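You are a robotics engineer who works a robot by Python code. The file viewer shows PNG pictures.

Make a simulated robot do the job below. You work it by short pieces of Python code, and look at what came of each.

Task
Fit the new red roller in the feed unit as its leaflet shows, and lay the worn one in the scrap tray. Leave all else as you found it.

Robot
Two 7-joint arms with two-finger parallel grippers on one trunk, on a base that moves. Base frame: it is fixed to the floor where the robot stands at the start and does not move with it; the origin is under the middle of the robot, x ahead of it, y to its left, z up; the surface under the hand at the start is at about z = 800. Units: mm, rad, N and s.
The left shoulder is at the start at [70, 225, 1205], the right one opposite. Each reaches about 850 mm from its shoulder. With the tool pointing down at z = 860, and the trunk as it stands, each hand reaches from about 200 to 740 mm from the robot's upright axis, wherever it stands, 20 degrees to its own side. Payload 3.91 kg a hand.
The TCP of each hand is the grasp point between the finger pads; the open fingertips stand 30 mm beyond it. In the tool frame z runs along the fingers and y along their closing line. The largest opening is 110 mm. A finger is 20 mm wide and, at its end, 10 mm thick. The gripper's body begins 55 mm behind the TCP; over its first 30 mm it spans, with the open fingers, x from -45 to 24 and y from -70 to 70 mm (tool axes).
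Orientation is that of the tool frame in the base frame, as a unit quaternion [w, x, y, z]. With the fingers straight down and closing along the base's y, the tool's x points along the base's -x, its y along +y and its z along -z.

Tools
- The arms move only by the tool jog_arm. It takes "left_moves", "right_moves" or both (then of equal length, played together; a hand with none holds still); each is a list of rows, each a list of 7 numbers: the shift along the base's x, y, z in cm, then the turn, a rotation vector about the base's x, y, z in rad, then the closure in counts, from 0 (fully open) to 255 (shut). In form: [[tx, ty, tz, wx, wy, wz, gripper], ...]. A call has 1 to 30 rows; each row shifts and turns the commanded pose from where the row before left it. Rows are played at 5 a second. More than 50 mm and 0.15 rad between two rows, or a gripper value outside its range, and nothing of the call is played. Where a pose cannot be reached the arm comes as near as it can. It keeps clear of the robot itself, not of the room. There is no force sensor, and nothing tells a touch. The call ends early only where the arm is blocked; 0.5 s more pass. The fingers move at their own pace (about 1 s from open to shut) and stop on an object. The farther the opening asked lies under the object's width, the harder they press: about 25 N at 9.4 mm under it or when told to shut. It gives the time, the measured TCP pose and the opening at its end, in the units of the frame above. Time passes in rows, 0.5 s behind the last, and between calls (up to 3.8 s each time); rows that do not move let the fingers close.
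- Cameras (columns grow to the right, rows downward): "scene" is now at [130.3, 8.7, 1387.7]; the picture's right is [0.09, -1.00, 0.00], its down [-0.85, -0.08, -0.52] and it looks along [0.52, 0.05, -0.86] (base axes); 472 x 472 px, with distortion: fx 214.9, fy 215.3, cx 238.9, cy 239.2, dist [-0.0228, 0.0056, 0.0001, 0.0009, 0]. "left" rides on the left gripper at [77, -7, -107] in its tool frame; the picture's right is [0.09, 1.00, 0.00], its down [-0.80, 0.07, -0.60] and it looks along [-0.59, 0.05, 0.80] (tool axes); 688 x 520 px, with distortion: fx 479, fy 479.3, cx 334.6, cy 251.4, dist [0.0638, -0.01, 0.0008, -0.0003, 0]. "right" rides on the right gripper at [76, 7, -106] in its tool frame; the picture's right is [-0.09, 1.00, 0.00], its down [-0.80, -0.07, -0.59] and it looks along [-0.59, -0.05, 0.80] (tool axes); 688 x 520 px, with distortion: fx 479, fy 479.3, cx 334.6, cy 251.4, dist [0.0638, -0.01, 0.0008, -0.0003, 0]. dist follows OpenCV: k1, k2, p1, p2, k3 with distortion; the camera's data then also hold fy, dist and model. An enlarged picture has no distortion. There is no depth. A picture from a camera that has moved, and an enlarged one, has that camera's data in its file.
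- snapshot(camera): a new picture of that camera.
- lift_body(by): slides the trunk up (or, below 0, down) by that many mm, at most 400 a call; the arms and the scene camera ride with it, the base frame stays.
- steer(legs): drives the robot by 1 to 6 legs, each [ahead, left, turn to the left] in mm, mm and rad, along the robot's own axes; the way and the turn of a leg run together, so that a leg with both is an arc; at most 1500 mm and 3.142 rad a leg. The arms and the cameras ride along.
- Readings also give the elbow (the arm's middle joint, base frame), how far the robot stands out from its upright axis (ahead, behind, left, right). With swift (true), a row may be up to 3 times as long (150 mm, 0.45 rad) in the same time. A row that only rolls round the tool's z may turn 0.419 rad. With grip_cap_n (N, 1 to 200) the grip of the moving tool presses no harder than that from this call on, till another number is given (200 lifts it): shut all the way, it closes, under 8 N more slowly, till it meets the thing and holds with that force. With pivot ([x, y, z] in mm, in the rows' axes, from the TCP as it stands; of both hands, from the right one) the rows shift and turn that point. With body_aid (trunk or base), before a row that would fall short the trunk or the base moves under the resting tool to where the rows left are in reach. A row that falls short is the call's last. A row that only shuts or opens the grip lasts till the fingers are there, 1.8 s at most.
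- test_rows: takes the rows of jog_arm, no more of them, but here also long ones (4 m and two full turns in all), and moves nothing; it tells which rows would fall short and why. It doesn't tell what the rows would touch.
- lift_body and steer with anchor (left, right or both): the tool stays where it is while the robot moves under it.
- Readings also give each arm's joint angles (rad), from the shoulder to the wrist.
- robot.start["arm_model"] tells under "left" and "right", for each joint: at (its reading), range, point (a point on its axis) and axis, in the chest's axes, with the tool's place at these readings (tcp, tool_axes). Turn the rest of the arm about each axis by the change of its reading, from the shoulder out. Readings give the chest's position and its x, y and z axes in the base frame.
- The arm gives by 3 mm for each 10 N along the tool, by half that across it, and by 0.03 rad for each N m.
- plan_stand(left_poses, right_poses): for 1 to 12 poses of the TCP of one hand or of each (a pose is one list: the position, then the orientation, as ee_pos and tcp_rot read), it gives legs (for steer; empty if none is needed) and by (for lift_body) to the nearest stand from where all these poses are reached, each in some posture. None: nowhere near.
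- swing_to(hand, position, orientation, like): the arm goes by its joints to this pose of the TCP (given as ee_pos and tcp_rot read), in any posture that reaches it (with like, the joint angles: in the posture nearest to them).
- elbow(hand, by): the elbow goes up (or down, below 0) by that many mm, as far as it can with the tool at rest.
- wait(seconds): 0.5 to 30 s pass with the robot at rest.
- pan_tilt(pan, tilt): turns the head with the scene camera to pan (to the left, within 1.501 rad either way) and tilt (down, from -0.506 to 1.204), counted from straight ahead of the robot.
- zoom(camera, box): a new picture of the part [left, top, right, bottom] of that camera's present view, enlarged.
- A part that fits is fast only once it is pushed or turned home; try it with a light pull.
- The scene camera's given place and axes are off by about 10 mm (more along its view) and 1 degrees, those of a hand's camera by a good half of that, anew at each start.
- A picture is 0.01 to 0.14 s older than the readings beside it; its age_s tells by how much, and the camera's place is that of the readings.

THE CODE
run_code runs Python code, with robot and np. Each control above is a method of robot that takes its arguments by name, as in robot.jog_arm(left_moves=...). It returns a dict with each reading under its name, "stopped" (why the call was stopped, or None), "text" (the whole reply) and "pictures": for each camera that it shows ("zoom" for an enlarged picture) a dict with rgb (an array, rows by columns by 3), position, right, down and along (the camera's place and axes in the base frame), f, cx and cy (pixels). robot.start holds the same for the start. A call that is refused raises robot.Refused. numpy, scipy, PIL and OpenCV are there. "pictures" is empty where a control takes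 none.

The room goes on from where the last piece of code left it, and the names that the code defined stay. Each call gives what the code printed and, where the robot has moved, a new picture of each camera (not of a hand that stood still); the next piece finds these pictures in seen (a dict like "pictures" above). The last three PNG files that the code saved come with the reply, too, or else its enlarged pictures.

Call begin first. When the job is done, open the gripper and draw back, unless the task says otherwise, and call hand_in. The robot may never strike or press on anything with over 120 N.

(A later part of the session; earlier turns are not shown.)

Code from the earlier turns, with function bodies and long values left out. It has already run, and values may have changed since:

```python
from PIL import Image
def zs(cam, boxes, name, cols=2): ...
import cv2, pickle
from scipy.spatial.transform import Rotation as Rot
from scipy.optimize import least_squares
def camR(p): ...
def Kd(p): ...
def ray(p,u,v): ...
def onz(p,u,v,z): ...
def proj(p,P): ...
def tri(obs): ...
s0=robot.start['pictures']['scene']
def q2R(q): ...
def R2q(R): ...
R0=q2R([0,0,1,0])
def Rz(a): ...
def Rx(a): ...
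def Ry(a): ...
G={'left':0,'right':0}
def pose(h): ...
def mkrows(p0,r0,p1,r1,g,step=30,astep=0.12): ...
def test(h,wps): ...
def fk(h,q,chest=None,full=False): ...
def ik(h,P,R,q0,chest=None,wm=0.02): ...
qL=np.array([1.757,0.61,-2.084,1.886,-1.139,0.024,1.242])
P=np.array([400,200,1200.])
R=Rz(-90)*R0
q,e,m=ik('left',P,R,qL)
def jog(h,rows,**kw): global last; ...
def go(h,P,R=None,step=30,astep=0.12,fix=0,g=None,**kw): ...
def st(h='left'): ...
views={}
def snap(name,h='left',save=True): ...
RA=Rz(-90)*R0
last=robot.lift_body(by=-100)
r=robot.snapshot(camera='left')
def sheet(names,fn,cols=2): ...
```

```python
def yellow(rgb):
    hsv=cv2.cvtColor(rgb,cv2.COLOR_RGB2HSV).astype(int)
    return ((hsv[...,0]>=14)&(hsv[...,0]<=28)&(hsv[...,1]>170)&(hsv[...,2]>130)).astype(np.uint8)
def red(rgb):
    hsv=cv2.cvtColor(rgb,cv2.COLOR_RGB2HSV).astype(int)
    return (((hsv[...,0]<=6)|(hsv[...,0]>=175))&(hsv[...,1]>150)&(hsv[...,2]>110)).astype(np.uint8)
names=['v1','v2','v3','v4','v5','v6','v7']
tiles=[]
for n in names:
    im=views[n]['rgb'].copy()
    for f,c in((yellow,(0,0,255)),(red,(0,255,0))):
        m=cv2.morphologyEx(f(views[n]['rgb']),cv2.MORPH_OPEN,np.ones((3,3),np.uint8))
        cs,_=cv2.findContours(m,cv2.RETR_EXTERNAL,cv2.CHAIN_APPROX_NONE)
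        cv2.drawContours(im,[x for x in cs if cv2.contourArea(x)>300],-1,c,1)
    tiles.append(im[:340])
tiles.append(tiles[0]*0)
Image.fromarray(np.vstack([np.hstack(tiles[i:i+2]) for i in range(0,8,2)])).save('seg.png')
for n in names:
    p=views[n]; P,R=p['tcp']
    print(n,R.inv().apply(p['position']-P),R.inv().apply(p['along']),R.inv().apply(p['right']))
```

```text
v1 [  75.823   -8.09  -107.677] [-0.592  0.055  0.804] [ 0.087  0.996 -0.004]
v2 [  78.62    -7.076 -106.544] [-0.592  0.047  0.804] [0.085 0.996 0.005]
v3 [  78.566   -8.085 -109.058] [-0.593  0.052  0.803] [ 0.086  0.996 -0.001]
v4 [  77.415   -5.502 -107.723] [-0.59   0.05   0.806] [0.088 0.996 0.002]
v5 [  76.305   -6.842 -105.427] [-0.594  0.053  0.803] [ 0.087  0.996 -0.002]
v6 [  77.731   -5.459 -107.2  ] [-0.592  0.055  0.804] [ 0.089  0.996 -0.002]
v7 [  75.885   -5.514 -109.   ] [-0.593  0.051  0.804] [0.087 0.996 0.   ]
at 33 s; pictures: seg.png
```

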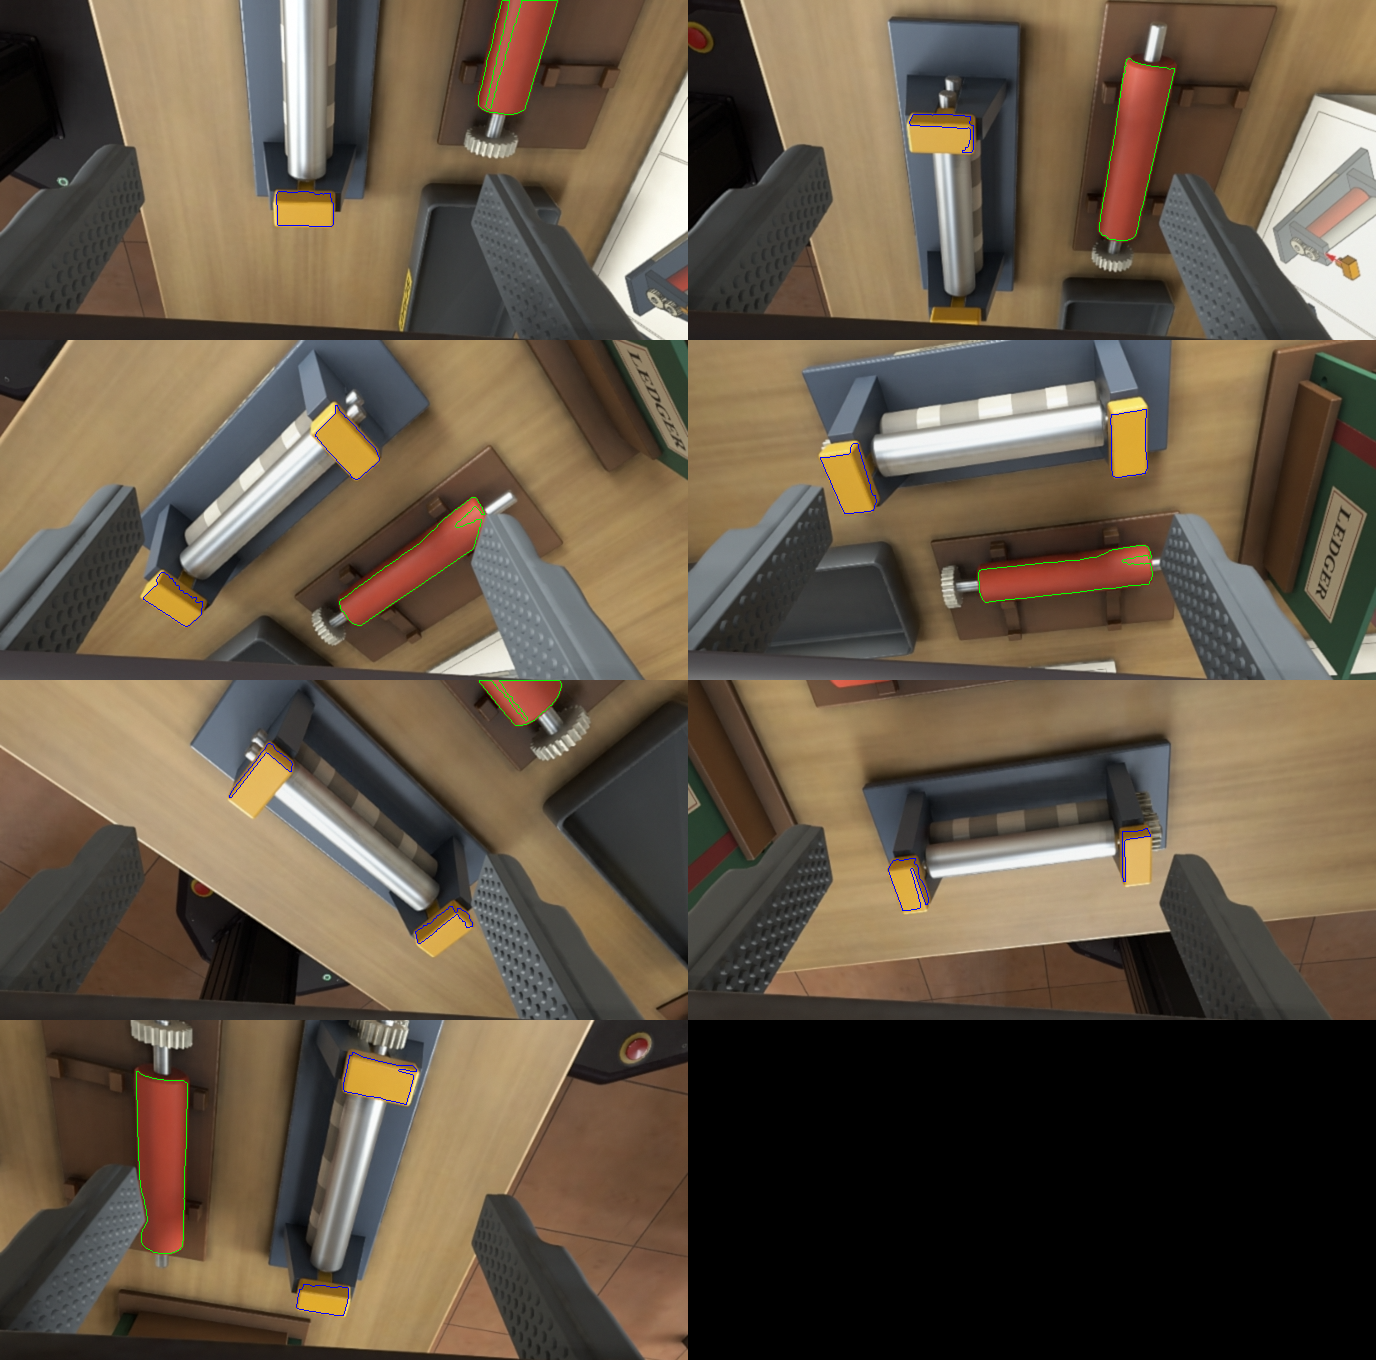

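```python
obs={'FL':{'v2':(201,19),'v5':(191,64),'v7':(365,259)},
'BL':{'v2':(332,24),'v3':(428,63),'v4':(478,109),'v6':(177,108),'v7':(270,244)},
'FR':{'v2':(236,289),'v1':(257,196),'v4':(115,31),'v6':(478,167)},
'BR':{'v2':(325,291),'v1':(364,198),'v6':(482,62)},
'KL':{'v2':(252,138),'v3':(346,107),'v4':(441,102),'v5':(256,104),'v6':(218,210),'v7':(323,282)},
'KR':{'v1':(304,213),'v3':(171,263),'v4':(160,143),'v5':(442,253),'v6':(449,182),'v7':(380,60)},
'cFL':{'v2':(418,2),'v3':(491,106),'v4':(490,172),'v7':(204,240)},
'cFR':{'v1':(438,144),'v2':(385,249),'v3':(295,256),'v4':(244,200),'v5':(522,89)},
'cBL':{'v2':(588,6),'v3':(562,203)},
'cBR':{'v1':(585,149),'v4':(271,300)}}
def corr(p,x):
    # x: camera-frame rotvec(3, rad), translation(3, mm)
    q=dict(p); C=camR(p).T
    U,S,Vt=np.linalg.svd(C); C=U@Vt
    C2=C@Rot.from_rotvec(x[:3]).as_matrix()
    q['position']=np.array(p['position'])+C@x[3:6]; q['right'],q['down'],q['along']=C2.T
    return q
keys=list(obs)
X0=np.array([tri([(views[v],*uv) for v,uv in obs[k].items()])[0] for k in keys])
for k in keys: print(k,tri([(views[v],*uv) for v,uv in obs[k].items()]))
def f(x):
    X=x[6:].reshape(-1,3); cv={n:corr(views[n],x[:6]) for n in names}; r=[]
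    for i,k in enumerate(keys):
        for v,uv in obs[k].items(): r+=list(proj(cv[v],X[i])[0]-uv)
    return np.r_[r,x[:3]/0.01,x[3:6]/5]
s=least_squares(f,np.r_[np.zeros(6),X0.ravel()],loss='soft_l1')
print(s.x[:6], np.sqrt(np.mean(s.fun[:-6]**2)))
for k,X in zip(keys,s.x[6:].reshape(-1,3)): print(k,X)
print(s.fun)
cal=s.x[:6].copy()
```

```text
FL (array([367.915, 244.96 , 805.588]), [5.65, 2.24, 6.42])
BL (array([453.267, 245.36 , 804.792]), [7.33, 6.26, 6.05, 5.19, 7.89])
FR (array([379.712,  10.895, 803.564]), [4.07, 3.47, 7.04, 6.85])
BR (array([462.877,  16.422, 799.528]), [4.21, 2.04, 6.19])
KL (array([412.956, 205.116, 894.535]), [6.7, 6.44, 7.81, 7.13, 6.54, 8.42])
KR (array([420.598,  55.02 , 893.566]), [4.77, 6.49, 7.27, 6.84, 4.84, 9.29])
cFL (array([508.4  , 260.519, 796.81 ]), [8.13, 3.18, 5.39, 10.03])
cFR (array([514.362,  61.025, 792.719]), [1.96, 3.73, 3.29, 5.49, 5.43])
cBL (array([612.679, 266.251, 795.276]), [3.54, 3.54])
cBR (array([625.275,  64.281, 795.548]), [4.27, 4.27])
[ 0.001  0.001 -0.006  7.341  0.728  0.016] 1.3705826391259723
FL [368.715 242.124 803.615]
BL [453.421 246.772 803.877]
FR [384.974  10.315 803.032]
BR [468.409  14.311 800.46 ]
KL [414.396 204.693 894.626]
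KR [423.416  54.859 894.039]
cFL [508.654 264.52  798.311]
cFR [520.203  63.593 793.483]
cBL [616.606 270.419 797.256]
cBR [630.495  69.113 794.664]
[ 0.139  0.093 -2.138  0.695 -2.423 -1.104  0.11   2.063  0.442  0.04   0.226 -2.761 -4.155  0.433 -0.602 -2.582  1.295  0.308  1.556  0.324 -0.451 -1.129
 -2.137  0.309  0.634 -0.203 -1.177  1.224 -0.679 -0.289  1.661  0.505 -0.672 -1.119  0.466 -0.678  2.135  0.322 -2.161  0.915 -1.257 -0.196 -0.078  0.406
  1.391 -0.18  -0.083 -2.651  1.75   1.895 -4.777  0.587 -0.814 -0.456  2.045  0.413 -0.477  0.072  3.204 -0.276  1.063 -0.24   0.489  0.012  1.812  0.441
 -0.021 -0.385 -0.743  0.048 -2.223  0.072  0.298  0.821  0.308 -1.469  0.186  0.785  0.77  -0.626  0.083  0.143 -0.638  1.468  0.146  0.003]
at 33 s; pictures: none, as the robot has not moved
```

```python
CMD={'left':pose('left')}; LOG=[]
def mv(P=None,R=None,g=None,h='left',step=30,astep=0.12,d=None,quiet=False,**kw):
    p,r=CMD[h]
    if P is None: P=p+(0 if d is None else np.array(d,float))
    if R is None: R=r
    if g is not None: G[h]=g
    ok=jog(h,mkrows(p,r,P,R,G[h],step,astep),**kw)
    CMD[h]=(np.array(P,float),R)
    pm,rm=pose(h); e=pm-CMD[h][0]; er=np.degrees((rm*R.inv()).as_rotvec())
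    LOG.append((h,e,er))
    if not quiet: print(h,'cmd',CMD[h][0],'err',e,er,'w',last[h+'_grip_width'],'t',last['t'])
    if not ok: raise RuntimeError('move fell short or stopped: '+last['text'])
    return ok
def zoom(name,box,cam='left'):
    p=dict(robot.zoom(camera=cam,box=box)['pictures']['zoom']); p['cam']=cam
    if cam in CMD: p['cmd']=CMD[cam]; p['tcp']=pose(cam)
    views[name]=p; return p
_snap=snap
def snap(name,h='left',save=False):
    p=_snap(name,h,save); p['cam']=h
    if h in CMD: p['cmd']=CMD[h]
    return p
RB=Rz(-270+3.6)*R0
mv([428,-20,1000],RB); snap('v8')
mv([428,-20,960],RB); snap('v9')
print(proj(corr(views['v9'],cal),[[423.4,54.9,894],[423.4,54.9,803]]))
sheet(['v8','v9'],'sheet.png')
```

```text
left cmd [ 428.  -20. 1000.] err [-1.4 -0.7 -0.2] [-0.089  0.241  0.048] w 110.1 t 34.0
left cmd [428. -20. 960.] err [-0.4  0.2  0. ] [-0.089  0.24   0.127] w 110.1 t 34.9
[[302.166 289.517]
 [309.722 195.029]]
at 35 s; pictures: scene, left, sheet.png
```

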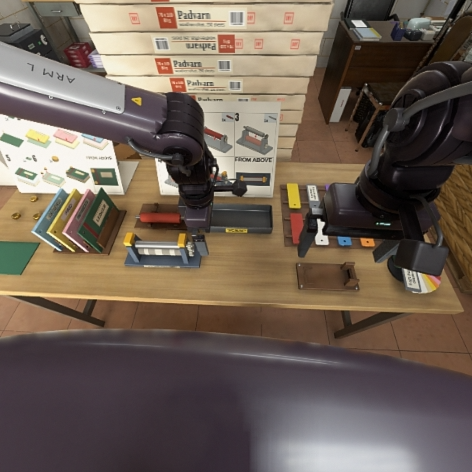

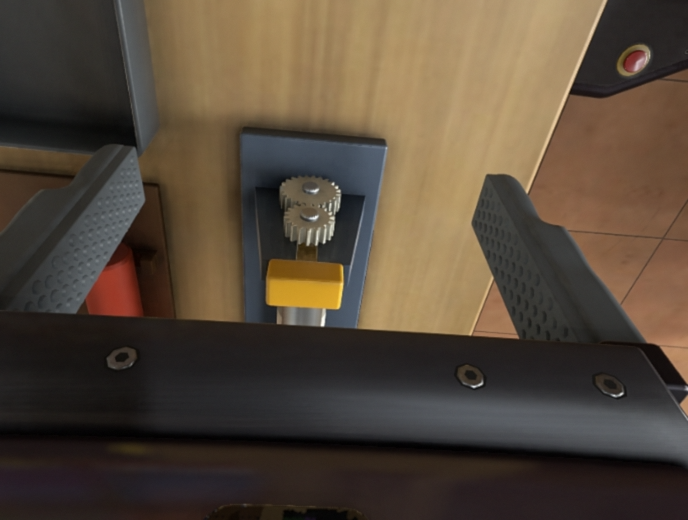

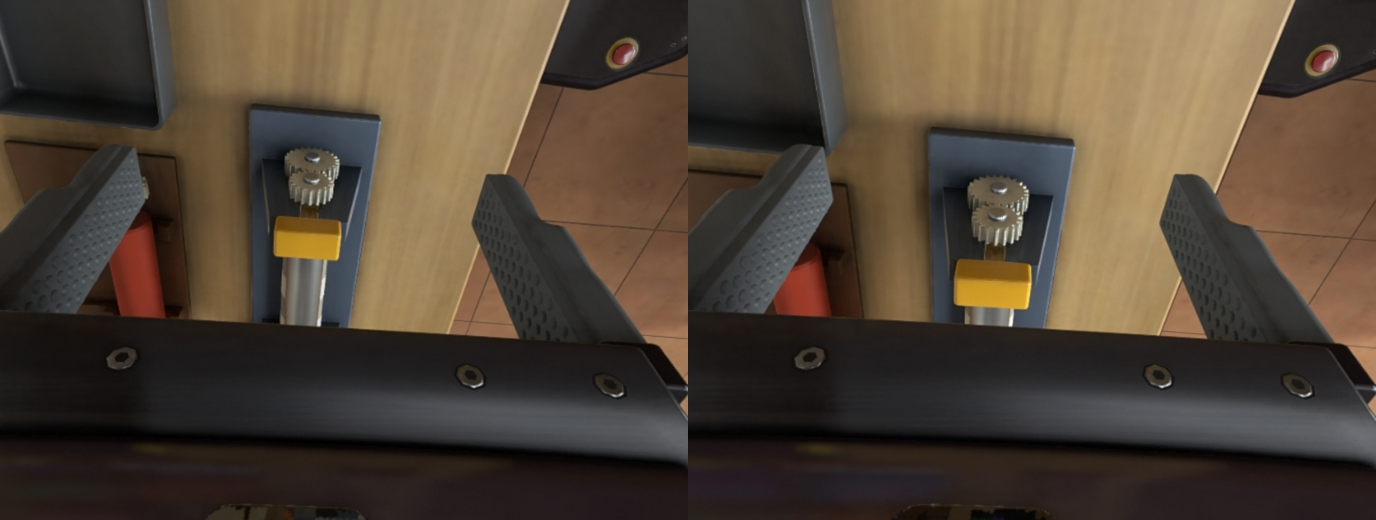

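```python
zoom('z9',[215,160,405,320])
mv([428,-40,900],RB); snap('v10'); zoom('z10',[200,180,420,346])
mv([428,-40,900],RB,g=255); snap('v11'); zoom('z11',[200,130,420,296])
sheet(['z9','z10','v11','z11'],'sheet.png')
```

```text
left cmd [428. -40. 900.] err [-0.7  0.   0.3] [-0.172  0.319 -0.114] w 110.1 t 35.9
left cmd [428. -40. 900.] err [-0.2 -0.5  0.6] [-0.005  0.162 -0.035] w 0.0 t 37.2
at 37 s; pictures: scene, left, sheet.png
```

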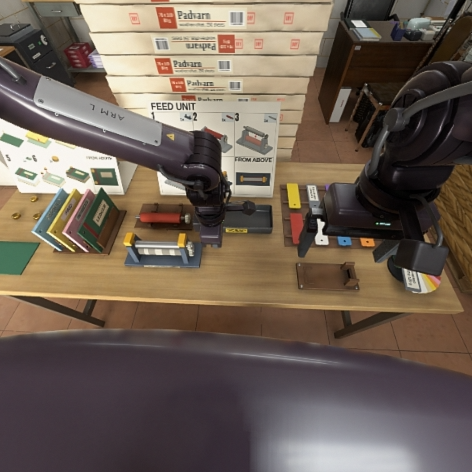

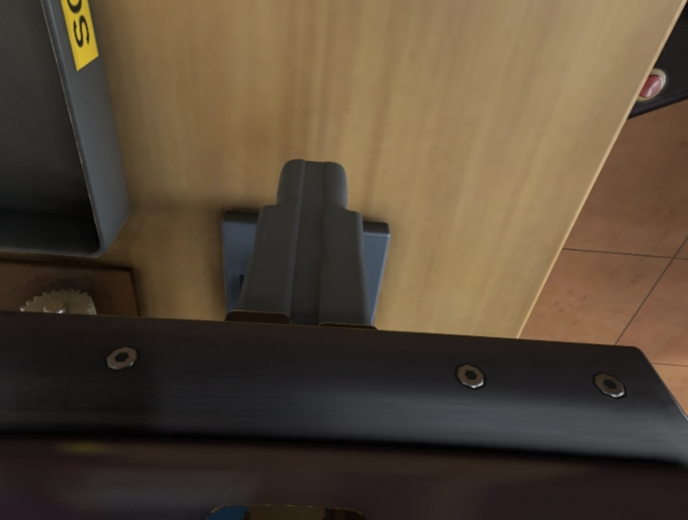

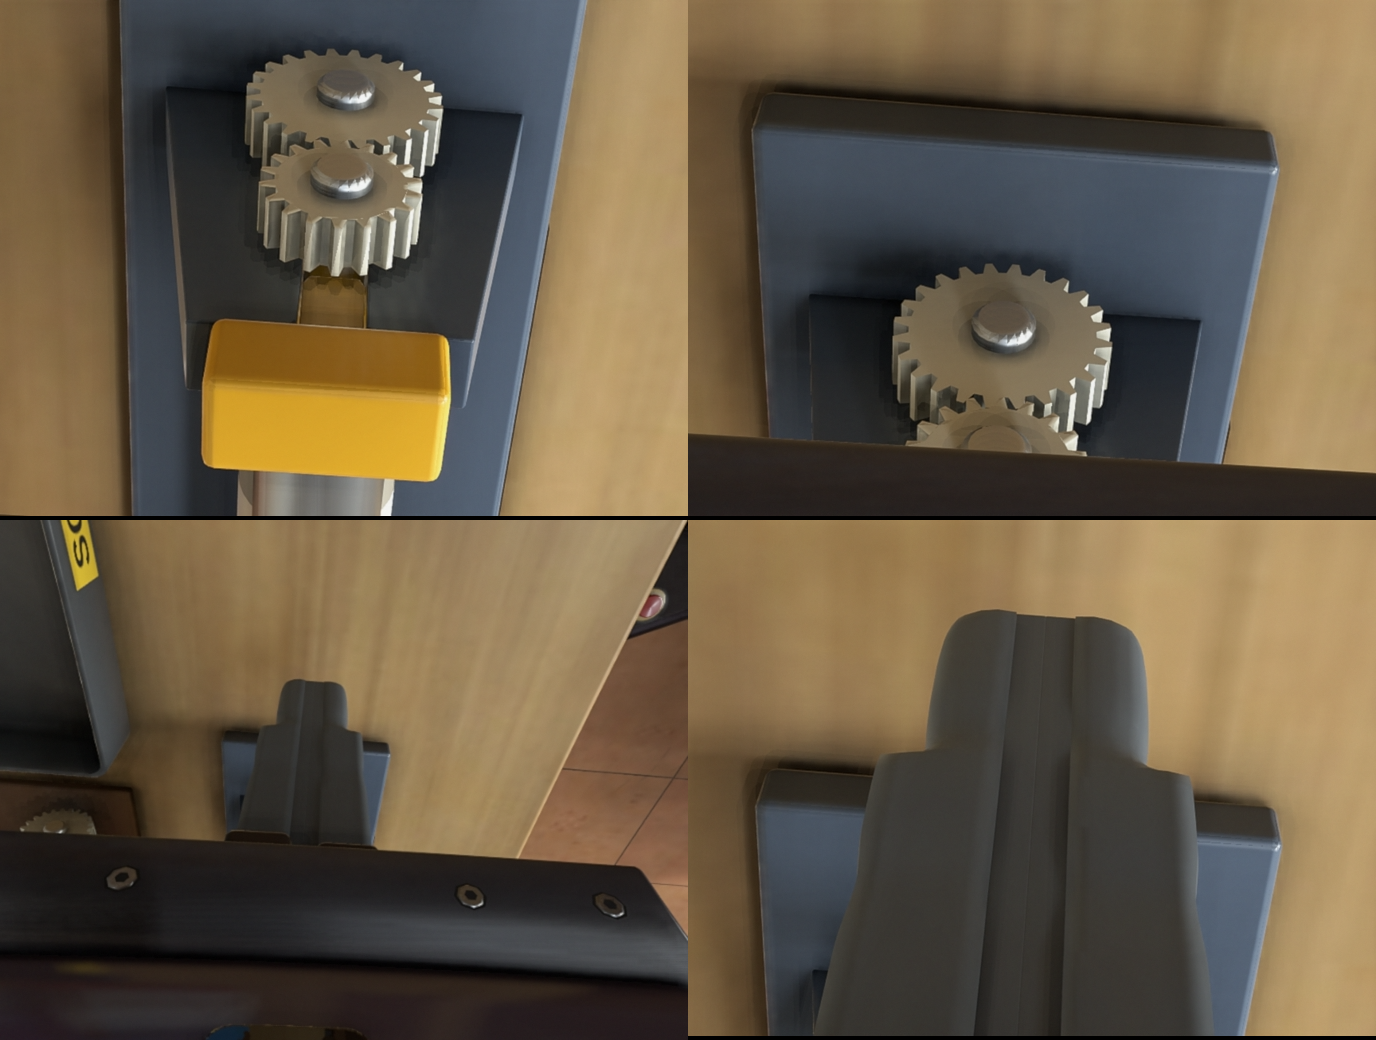

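```python
ps=[];Rs=[]
for n,p in views.items():
    if n[0]=='v':
        P,R=p['tcp']; ps.append(R.inv().apply(p['position']-P)); Rs.append(R.inv()*Rot.from_matrix(camR(p).T))
tc=np.mean(ps,0); Rc=Rot.concatenate(Rs).mean(); print(tc,Rc.as_matrix().T)
def toolcam(p,x=None):
    x=cal if x is None else x
    q=dict(p); q['position']=tc; q['right'],q['down'],q['along']=Rc.as_matrix().T
    return corr(q,x)
print(proj(toolcam(views['v10']),[[10,-55,30],[10,55,30],[-10,-55,30],[-10,55,30],[10,0,30],[10,0,0]]))
print({k:v for k,v in views['z11'].items() if k!='rgb'})
print(Rot.from_matrix(camR(views['z11']).T).inv()*Rot.from_matrix(camR(views['v11']).T))
mv([428,-40,1000],RB,g=0)
mv([575,20,980],RB); snap('v12')
mv([575,60,940],RB); snap('v13')
mv([520,140,1000],RB)
mv([460,170,1000],Rz(-180)*R0); snap('v14')
RA=Rz(-90+3.6)*R0
mv([412,250,990],RA); snap('v15'); 
sheet(['v12','v13','v14','v15'],'sheet.png')
```

```text
[  77.073   -6.515 -107.586] [[ 0.088  0.996  0.   ]
 [-0.801  0.071 -0.594]
 [-0.592  0.052  0.804]]
[[132.497 144.646]
 [485.372 175.988]
 [142.353 201.454]
 [468.811 228.158]
 [313.12  161.358]
 [308.742 211.843]]
{'position': array([ 439.2, -117.3, 1008.1]), 'right': array([-0.989, -0.151,  0.002]), 'down': array([-0.12 ,  0.796,  0.594]), 'along': array([-0.091,  0.587, -0.805]), 'f': 1494.4, 'cx': 419.8, 'cy': 376.9, 'age_s': 0.024, 'cam': 'left', 'cmd': (array([428., -40., 900.]), Rotation.from_matrix(array([[ 0.063, -0.998,  0.   ],
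                            [-0.998, -0.063, -0.   ],
                            [ 0.   ,  0.   , -1.   ]]))), 'tcp': (array([427.8, -40.5, 900.6]), Rotation.from_matrix(array([[ 0.062, -0.998, -0.003],
                            [-0.998, -0.062, -0.   ],
                            [-0.   ,  0.003, -1.   ]])))}
Rotation.from_matrix(array([[1., 0., 0.],
                            [0., 1., 0.],
                            [0., 0., 1.]]))
left cmd [ 428.  -40. 1000.] err [ 0.   0.3 -0.9] [-0.157 -0.167 -0.276] w 109.6 t 38.6
left cmd [575.  20. 980.] err [-0.3 -2.4  1. ] [-0.162 -0.005 -0.276] w 109.6 t 40.3
left cmd [575.  60. 940.] err [ 1.3 -1.1  0.4] [-0.157 -0.167 -0.276] w 109.6 t 41.2
left cmd [ 520.  140. 1000.] err [ 1.9 -0.2 -0.3] [-0.157 -0.167 -0.276] w 109.6 t 42.6
left cmd [ 460.  170. 1000.] err [-0.8  0.4 -0.5] [-0.115 -0.    -0.115] w 109.6 t 45.6
left cmd [412. 250. 990.] err [ 2.1 -1.6  1.2] [ 0.073  0.246 -0.276] w 109.6 t 49.6
at 50 s; pictures: scene, left, sheet.png
```

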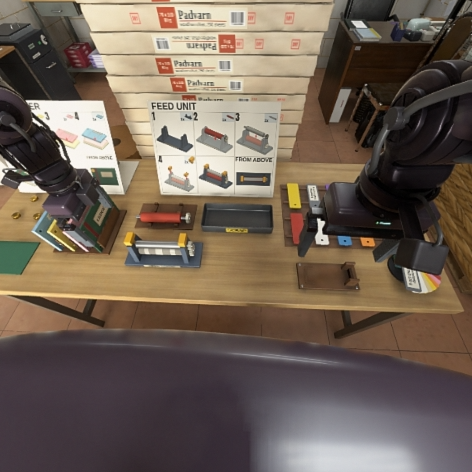

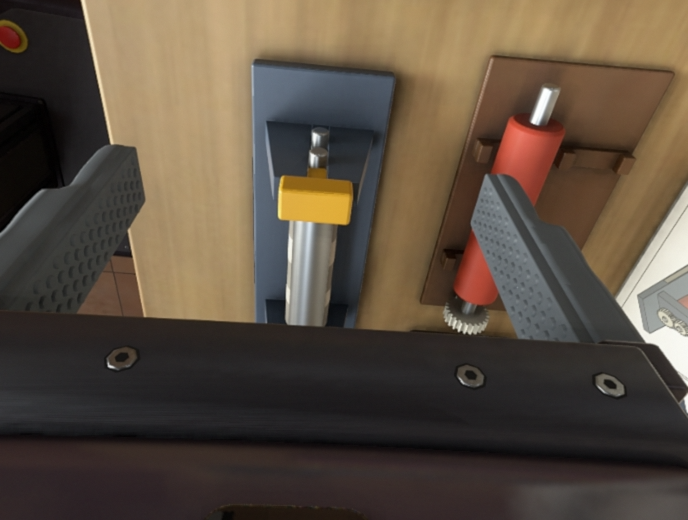

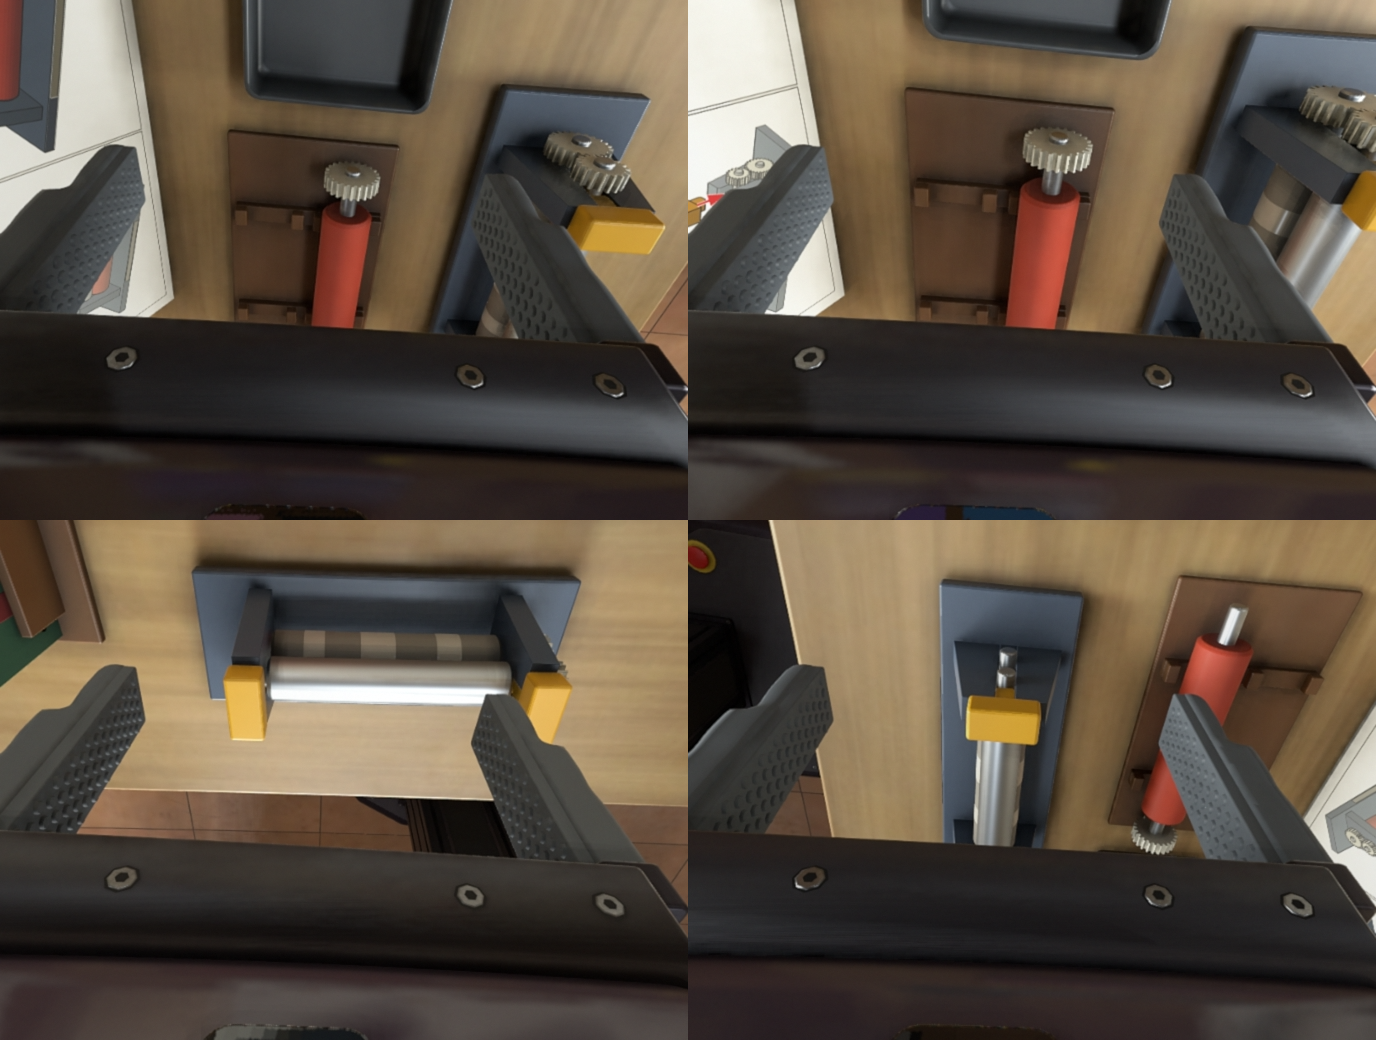

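```python
zoom('z15',[230,105,400,235])
mv([400,190,990],Rz(-40)*R0)
mv([365,200,965],Rz(3.6)*R0); snap('v16'); zoom('z16',[210,130,450,312])
mv([374,55,965],Rz(3.6)*R0); snap('v17'); zoom('z17',[200,130,440,312])
sheet(['z15','v16','z16','z17'],'sheet.png')
```

```text
left cmd [400. 190. 990.] err [-0.4 -1.5 -0.5] [-0.137  0.294 -0.133] w 109.6 t 51.5
left cmd [365. 200. 965.] err [ 0.1 -1.5  0.3] [-0.129  0.454 -0.049] w 109.6 t 53.4
left cmd [374.  55. 965.] err [ 0.4  1.  -0.1] [-0.125  0.34  -0.278] w 109.6 t 55.6
at 56 s; pictures: scene, left, sheet.png
```

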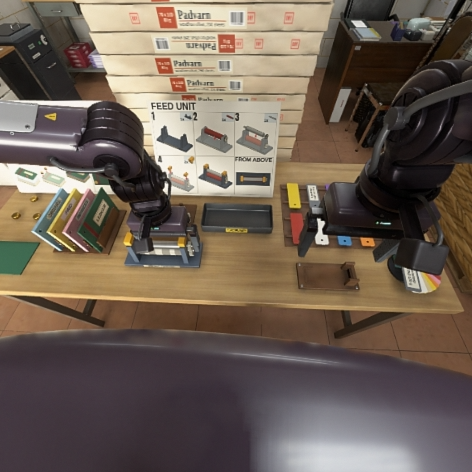

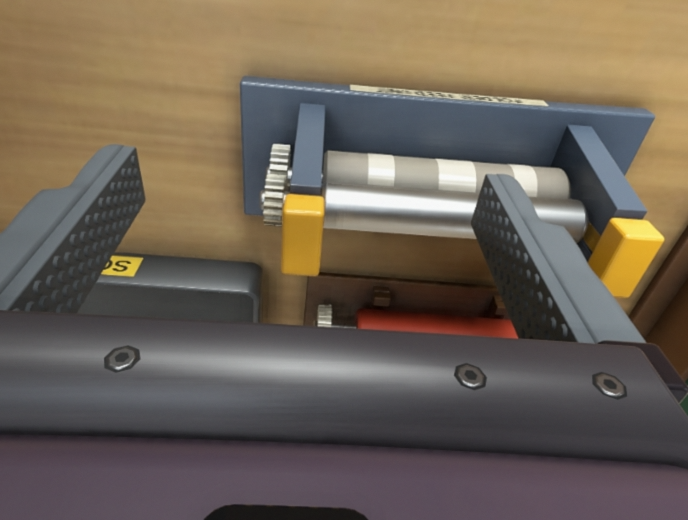

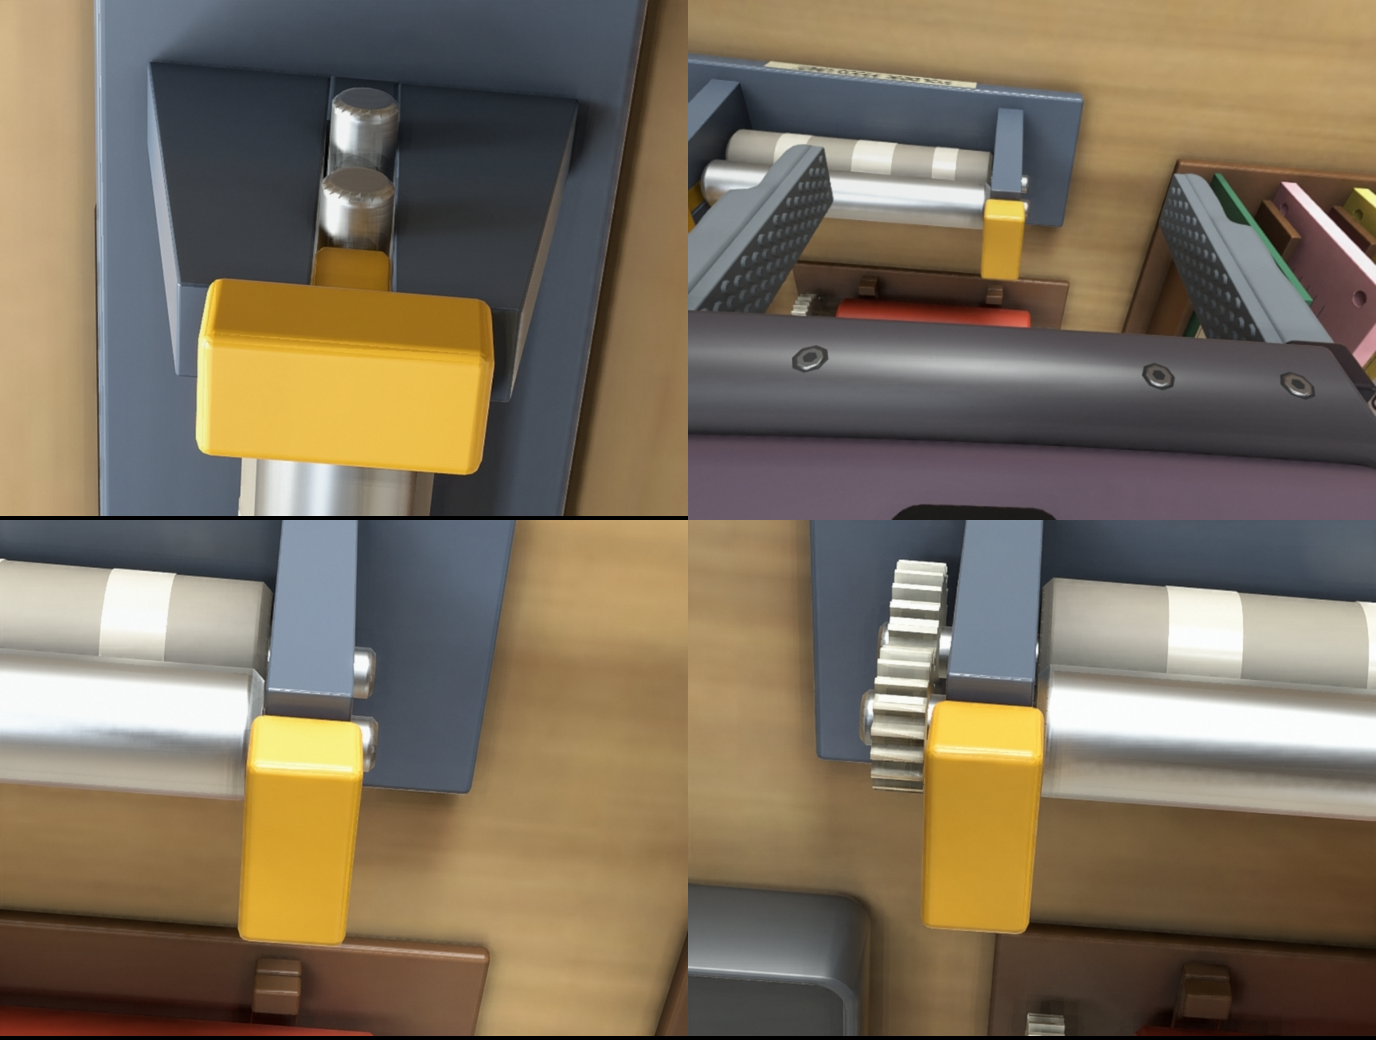

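```python
def toolpose_from_cam(p):
    R=Rot.from_matrix(camR(p).T)*Rc.inv(); return np.array(p['position'])-R.apply(tc),R
for n,p in views.items():
    if 'cmd' in p and n[0]=='v':
        a,ra=toolpose_from_cam(p); b,rb=p['tcp']; c,rcc=p['cmd']
        print(n,a-c,b-c,np.degrees((ra*rcc.inv()).as_rotvec()),np.degrees((rb*rcc.inv()).as_rotvec()))
def bestpose(p):
    L=[toolpose_from_cam(p),p['tcp']]; w=[1,1]
    if 'cmd' in p: L.append(p['cmd']); w.append(1.5)
    return np.average([l[0] for l in L],0,w), Rot.concatenate([l[1] for l in L]).mean(w)
def camat(p,P,R,x=None):
    q=dict(p); q['position']=P+R.apply(tc); q['right'],q['down'],q['along']=(R*Rc).as_matrix().T
    return corr(q,cal if x is None else x)
def cv(n): p=views[n]; return camat(p,*bestpose(p))
par=dict(cx=419,cy=130,yaw=3.6,zt=793,zp=803,a=42,b=116,by=0,yi=68,yo=82,wb=34,wt=21,zu=880,kx=18,ky=9,zk=894,z1=830,z2=857,eL=88,eR=98,kLx=0,kLy=0,kRx=0,kRy=0)
def U(m,x,y,z):
    c,s=np.cos(np.radians(m['yaw'])),np.sin(np.radians(m['yaw'])); return np.array([m['cx']+c*x-s*y,m['cy']+s*x+c*y,z])
def pt(m,k):
    t=k.split('_'); 
    sx={'F':-1,'B':1,'C':0}[t[1][0]]; sy={'L':1,'R':-1}[t[1][1]]
    if t[0]=='pl': return U(m,sx*m['a'],m['by']+sy*m['b'],m['zp'])
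    if t[0]=='pb': return U(m,sx*m['a'],m['by']+sy*m['b'],m['zt'])
    if t[0]=='ub': return U(m,sx*m['wb'],sy*m['y'+t[2]],m['zp'])
    if t[0]=='ut': return U(m,sx*m['wt'],sy*m['y'+t[2]],m['zu'])
    if t[0]=='kt':
        S=t[1][1]; o={'i':-1,'o':1,'c':0}[t[2]]
        return U(m,m['k'+S+'x']+sx*m['kx'],m['k'+S+'y']+sy*((m['yi']+m['yo'])/2+o*m['ky']),m['zk'])
    if t[0]=='sh': return U(m,0,sy*m['e'+t[1][1]],m['z'+t[2]])
O={'z15':{'ub_FL_o':(150,62),'ub_BL_o':(579,100),'ut_FL_o':(181,283),'ut_BL_o':(520,311),'ut_FL_i':(175,374),'ut_BL_i':(510,402),'sh_CL_1':(365,100),'sh_CL_2':(359,181),'kt_FL_o':(199,338),'kt_BL_o':(495,360),'kt_FL_i':(196,455),'kt_BL_i':(478,476)},
'z9':{'ub_BR_o':(167,87),'ub_FR_o':(522,114),'ut_BR_o':(186,321),'ut_FR_o':(474,340),'ut_BR_i':(187,388),'ut_FR_i':(464,408),'sh_CR_1':(346,86),'sh_CR_2':(343,172),'kt_BR_o':(204,381),'kt_FR_o':(451,399),'kt_BR_i':(201,468),'kt_FR_i':(440,483)},
'z10':{'pl_BR':(64,128),'pl_FR':(592,169),'pb_BR':(74,91),'pb_FR':(585,131),'ub_BR_o':(122,294),'ub_FR_o':(513,320),'sh_CR_1':(315,322)},
'z16':{'ut_FL_i':(269,168),'ut_FL_o':(353,173),'pl_BL':(470,274),'kt_FL_i':(246,242),'kt_FL_o':(364,250),'kt_BL_i':(238,420),'kt_BL_o':(346,426)},
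'z17':{'ut_FR_o':(260,152),'ut_FR_i':(347,158),'pl_BR':(129,238),'kt_FR_o':(238,232),'kt_FR_i':(356,240),'kt_BR_o':(233,408),'kt_BR_i':(342,416)},
'v16':{'pl_FL':(395,98),'ub_FL_i':(310,108),'ub_FL_o':(335,110)},
'v17':{'pl_FR':(241,82),'pl_FL':(656,117),'ub_FR_o':(300,103),'ub_FR_i':(324,105),'ub_FL_i':(569,124),'ub_FL_o':(591,126)},
'v15':{'pl_FL':(252,65),'pl_BL':(396,77)},'v14':{'pl_BL':(192,52),'pl_BR':(581,60),'pl_FL':(211,179)},'v12':{'pl_BR':(501,91),'pl_FR':(649,100)}}
for k,kk in (('FL','pl_FL'),('BL','pl_BL'),('FR','pl_FR'),('BR','pl_BR'),('KL','kt_CL_c'),('KR','kt_CR_c')):
    for v,uv in obs[k].items(): O.setdefault(v,{})[kk]=uv
pk=list(par); vids=sorted({n[1:] for n in O}); BP={n:bestpose(views[n]) for n in O}
fing=[('z11',[10,0,30],(358,96)),('v10',[10,-55,30],(135,147)),('v10',[10,55,30],(486,175))]
def f(x,rep=False):
    m=dict(zip(pk,x[6:6+len(pk)])); dv=x[6+len(pk):].reshape(-1,6); r=[]
    for n,d in O.items():
        e=dv[vids.index(n[1:])]; P,R=BP[n]
        c=camat(views[n],P+e[:3],Rot.from_rotvec(e[3:])*R,x[:6])
        rr=(proj(c,[pt(m,k) for k in d])-np.array(list(d.values())))/(2 if n[0]=='z' else 1.2)
        if rep: print(n,np.round(rr.ravel(),1))
        r+=list(rr.ravel())
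    for n,X,uv in fing:
        rr=(proj(toolcam(views[n],x[:6]),X)[0]-uv)/np.array([1.5,8] if n[0]=='z' else [1.5,3]); r+=list(rr)
        if rep: print('fing',rr)
    return np.r_[r,x[:3]/0.01,x[3:6]/5,(dv/np.array([.6,.6,.6,.002,.002,.002])).ravel(),m['kLx']/.3,m['kRx']/.3,m['kLy']/1,m['kRy']/1]
s=least_squares(f,np.r_[cal,[par[k] for k in pk],np.zeros(6*len(vids))],loss='soft_l1',x_scale='jac')
f(s.x,True); cal=s.x[:6].copy(); M=dict(zip(pk,s.x[6:6+len(pk)])); print(cal*[57.3,57.3,57.3,1,1,1]); print({k:round(v,2) for k,v in M.items()})
print(np.c_[[int(v) for v in vids],s.x[6+len(pk):].reshape(-1,6)*[1,1,1,57.3,57.3,57.3]])
```

```text
v8 [-0.778  0.007 -0.424] [-1.4 -0.7 -0.2] [-0.048  0.128  0.072] [-0.089  0.241  0.048]
v9 [-0.441  0.219  0.271] [-0.4  0.2  0. ] [-0.146  0.258  0.086] [-0.089  0.24   0.127]
v10 [-2.148  0.518  0.924] [-0.7  0.   0.3] [-0.043  0.327  0.068] [-0.172  0.319 -0.114]
v11 [-0.389 -0.955  0.422] [-0.2 -0.5  0.6] [-0.086  0.11   0.03 ] [-0.005  0.162 -0.035]
v12 [-1.72  -1.403  0.178] [-0.3 -2.4  1. ] [-0.2    0.157 -0.313] [-0.162 -0.005 -0.276]
v13 [ 0.234 -2.347 -0.148] [ 1.3 -1.1  0.4] [-0.112 -0.064 -0.267] [-0.157 -0.167 -0.276]
v14 [-0.04   1.768  0.463] [-0.8  0.4 -0.5] [-0.044  0.033 -0.049] [-0.115 -0.    -0.115]
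v15 [-1.444  0.069 -0.381] [ 2.1 -1.6  1.2] [-0.036  0.225 -0.272] [ 0.073  0.246 -0.276]
v16 [-2.857 -1.375 -1.882] [ 0.1 -1.5  0.3] [-0.158  0.425 -0.165] [-0.129  0.454 -0.049]
v17 [-0.279  0.102 -0.529] [ 0.4  1.  -0.1] [-0.102  0.394 -0.261] [-0.125  0.34  -0.278]
z15 [ 0.  -0.  -0.3 -0.5 -1.5  0.1  1.  -0.   0.9  0.4 -0.1 -0.6 -0.3 -0.1 -0.   0.1  0.  -1.5 -0.6 -0.8  0.2  1.1  0.2  1.3]
z9 [ 0.5 -0.4  0.5  0.1  0.3 -0.1 -0.4  0.3 -0.3  0.  -0.1 -0.7  0.9  0.1 -0.5 -0.1 -0.1 -0.2 -0.5 -0.9  1.   0.7 -1.   0.8]
z10 [-0.3  0.6 -1.  -0.4  1.   0.6 -0.6 -0.2 -0.1 -0.5  0.  -0.2  0.9  0.1]
z16 [-0.3 -0.8 -0.2  0.  -0.5 -0.1  1.1 -0.3 -0.5  0.1  0.7  0.1 -1.2  0.7]
z17 [ 0.7  0.6 -0.4  0.9  0.1  0.3  0.8 -2.  -0.4 -1.7  0.6  0.5 -1.4  0. ]
v16 [ 0.4  1.5  0.8 -0.6  0.2 -0.4]
v17 [-0.7 -0.1  0.2 -0.8  0.8 -0.2  1.1  0.  -1.7  0.4 -0.1  0.2]
v15 [-0.2 -0.2 -0.2  1.1]
v14 [-0.2 -0.9  0.4  0.3  0.2  0.3]
v12 [ 2.4 -0.6  0.   0.6]
v2 [-0.8  0.6 -0.   0.9 -0.5 -0.3  0.4 -0.4  1.1 -0.3]
v5 [-1.8  0.5  1.7 -0.1  2.   0.3]
v7 [-1.8 -0.1 -0.5 -0.5  0.4  0.4  0.2  0.7]
v3 [ 1.   0.7 -1.  -0.7  0.6  1.1]
v4 [ 0.9 -0.8 -1.2 -0.3  0.8  0.3 -0.   0.3]
v6 [-2.7 -0.  -0.4  0.9  0.3  0.   1.   0.1 -0.6 -0.9]
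v1 [-0.1 -0.3 -0.1  0.5  0.5  0.9]
fing [-0.263  0.196]
fing [ 0.07  -0.098]
fing [ 0.057 -0.131]
[-0.522 -0.018  0.118  6.931 -0.65  -1.105]
{'cx': np.float64(419.62), 'cy': np.float64(129.82), 'yaw': np.float64(3.3), 'zt': np.float64(800.48), 'zp': np.float64(811.43), 'a': np.float64(41.87), 'b': np.float64(114.05), 'by': np.float64(-0.21), 'yi': np.float64(67.97), 'yo': np.float64(81.45), 'wb': np.float64(33.67), 'wt': np.float64(21.96), 'zu': np.float64(881.88), 'kx': np.float64(17.73), 'ky': np.float64(8.74), 'zk': np.float64(897.91), 'z1': np.float64(833.29), 'z2': np.float64(860.68), 'eL': np.float64(87.5), 'eR': np.float64(96.79), 'kLx': np.float64(-0.07), 'kLy': np.float64(-0.01), 'kRx': np.float64(-0.11), 'kRy': np.float64(0.01)}
[[ 1.     0.189 -0.385  0.211 -0.043 -0.015  0.001]
 [10.     0.287  0.228 -0.377 -0.004 -0.054  0.027]
 [12.    -0.762 -0.166  0.154 -0.018  0.081 -0.004]
 [14.     0.211 -0.193  0.084 -0.037 -0.023 -0.014]
 [15.    -0.775  0.494 -0.084  0.028  0.091  0.018]
 [16.    -0.267 -0.184 -0.144  0.009  0.021 -0.048]
 [17.    -0.075  0.278 -0.409  0.    -0.02   0.007]
 [ 2.     0.087 -0.332 -0.032 -0.032  0.012  0.008]
 [ 3.     0.323 -0.046  0.162 -0.01  -0.058  0.03 ]
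 [ 4.    -0.358  0.354  0.297  0.014  0.068  0.014]
 [ 5.     0.253 -0.86   0.256 -0.047  0.007  0.034]
 [ 6.     0.036  0.408 -0.023  0.078  0.    -0.023]
 [ 7.     0.103  0.437  0.101  0.027 -0.035 -0.056]
 [ 9.     0.203 -0.176 -0.28  -0.033  0.055 -0.014]]
at 56 s; pictures: none, as the robot has not moved
```

```python
M={k:float(v) for k,v in M.items()}
L0=dict(robot.start['pictures']['left']); 
print('green top far',tri([(corr(L0,cal),199,219),(s0,140,186)]))
print('leaflet BL',tri([(cv('v12'),174,298),(cv('v13'),156,293),(cv('v4'),427,322)]))
print('red gear end',tri([(cv('v12'),353,170),(cv('v13'),370,135),(cv('v4'),253,247)]))
print('red plain end',tri([(cv('v15'),550,88),(cv('v2'),469,26),(cv('v3'),513,155)]))
def box_edges(c):  # 8 corners: bottom 4, top 4
    return [(c[i],c[j]) for i,j in((0,1),(1,2),(2,3),(3,0),(4,5),(5,6),(6,7),(7,4),(0,4),(1,5),(2,6),(3,7))]
def unit_edges(m,keep='LR'):
    E=[]; sq=((-1,-1),(1,-1),(1,1),(-1,1))
    E+=box_edges([U(m,a*m['a'],m['by']+b*m['b'],z) for z in(m['zt'],m['zp']) for a,b in sq])
    ym=(m['yi']+m['yo'])/2; yh=(m['yo']-m['yi'])/2
    for S,sy in(('L',1),('R',-1)):
        for sx in(-1,1):
            E+=box_edges([U(m,sx*(5.5 if a<0 else w),sy*ym+b*yh,z) for z,w in((m['zp'],m['wb']),(m['zu'],m['wt'])) for a,b in sq])
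        if S in keep: E+=box_edges([U(m,a*m['kx'],sy*ym+b*m['ky'],z) for z in(m['zu'],m['zk']) for a,b in sq])
    return E
def overlay(n,E,c=None,col=(0,255,0),out=None):
    p=views[n]; c=cv(n) if c is None else c; im=p['rgb'].copy() if out is None else out
    for a,b in E:
        uv=proj(c,np.linspace(a,b,8))
        if np.abs(uv).max()<2e4: cv2.polylines(im,[np.round(uv*16).astype(np.int32)],False,col,1,cv2.LINE_AA,4)
    views[n+'o']={'rgb':im}; return im
RA=Rz(-90+3.3)*R0
YM=(M['yi']+M['yo'])/2
mv([400,55,990],Rz(-30)*R0)
mv(U(M,0,-YM,960),RA,g=125)
mv(U(M,0,-YM,935),RA); snap('v18'); zoom('z18',[200,80,420,246])
overlay('z18',unit_edges(M)); sheet(['z18','z18o'],'sheet.png')
```

```text
green top far (array([569.027, 342.896, 926.436]), [2.37, 2.37])
leaflet BL (array([667.049, 214.278, 805.477]), [0.68, 1.04, 1.19])
red gear end (array([548.071,  71.143, 827.996]), [0.45, 1.14, 1.38])
red plain end (array([537.076, 257.028, 830.524]), [0.43, 0.36, 0.41])
left cmd [400.  55. 990.] err [ 1.3 -0.9  0.4] [-0.132  0.391 -0.018] w 109.6 t 57.3
left cmd [423.918  55.23  960.   ] err [ 1.082 -1.73  -0.1  ] [-0.083  0.079  0.024] w 55.6 t 59.6
left cmd [423.918  55.23  935.   ] err [-0.018 -1.53   0.2  ] [-0.079 -0.083  0.024] w 55.6 t 60.3
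at 60 s; pictures: scene, left, sheet.png
```

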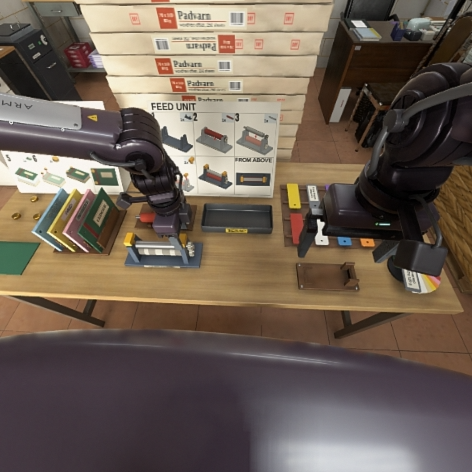

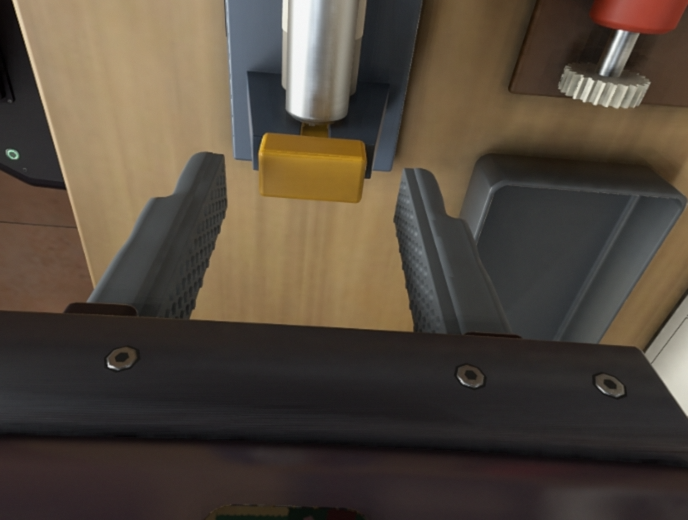

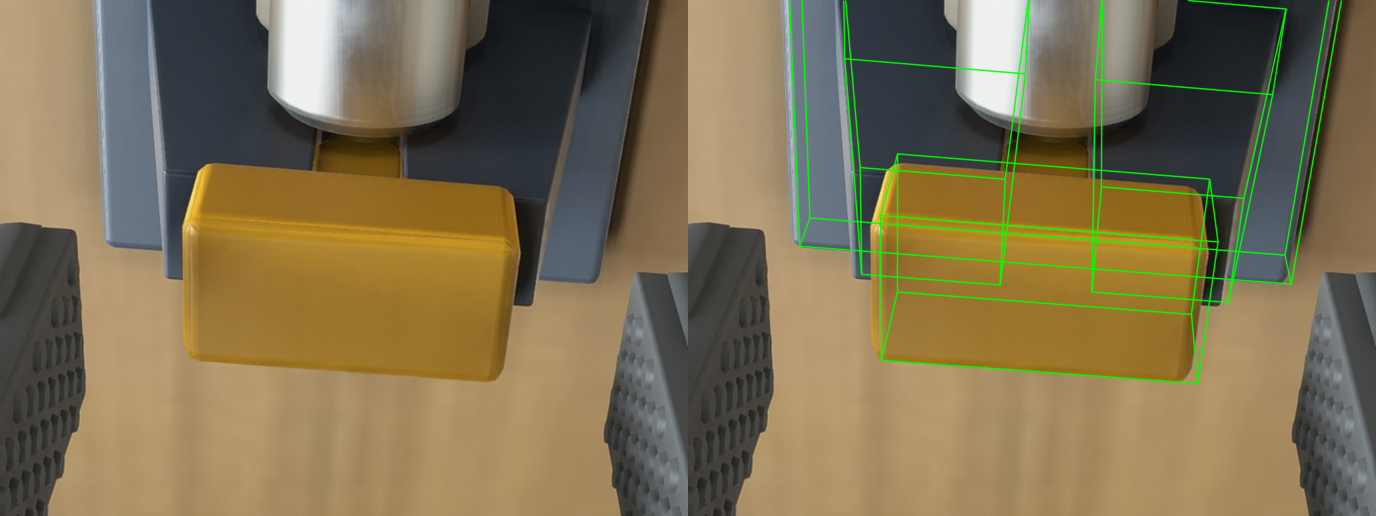

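```python
def locate(n,d,rep=True):
    p=views[n]; P,R=bestpose(p)
    def f(e):
        c=camat(p,P+e[:3],Rot.from_rotvec(e[3:])*R)
        return np.r_[((proj(c,[pt(M,k) for k in d])-np.array(list(d.values())))/2).ravel(),e/np.array([1.5,1.5,.5,.0015,.0015,.002])]
    s=least_squares(f,np.zeros(6),x_scale='jac'); Pt=P+s.x[:3]; Rt=Rot.from_rotvec(s.x[3:])*R
    if rep: print(n,'true',Pt,'true-cmd',Pt-p['cmd'][0],np.degrees((Rt*p['cmd'][1].inv()).as_rotvec()),'res',np.round(s.fun[:-6]*2,1))
    return Pt,Rt
Pt,Rt=locate('z18',{'ut_FR_i':(164,171),'ut_BR_i':(549,201),'ut_FR_o':(166,277),'ut_BR_o':(533,305),'pl_FR':(105,245),'pl_BR':(598,283)})
off=Pt-CMD['left'][0]; off[2]=0
mv(U(M,0,-YM,915)-off,RA,step=10); snap('v19'); zoom('z19',[200,110,420,276])
zoom('s19',[160,215,215,270],'scene')
overlay('z19',unit_edges(M),camat(views['z19'],U(M,0,-YM,915),RA)); sheet(['z19','z19o','s19'],'sheet.png')
```

```text
z18 true [424.432  55.033 934.653] true-cmd [ 0.514 -0.197 -0.347] [-0.08  -0.07   0.005] res [ 0.4 -1.2 -0.8 -0.5  0.2 -0.6 -0.1 -0.6  1.1  2.  -0.4  1.9]
left cmd [423.404  55.427 915.   ] err [ 0.396 -1.427  0.3  ] [-0.079 -0.083  0.103] w 55.6 t 61.2
at 61 s; pictures: scene, left, sheet.png
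```

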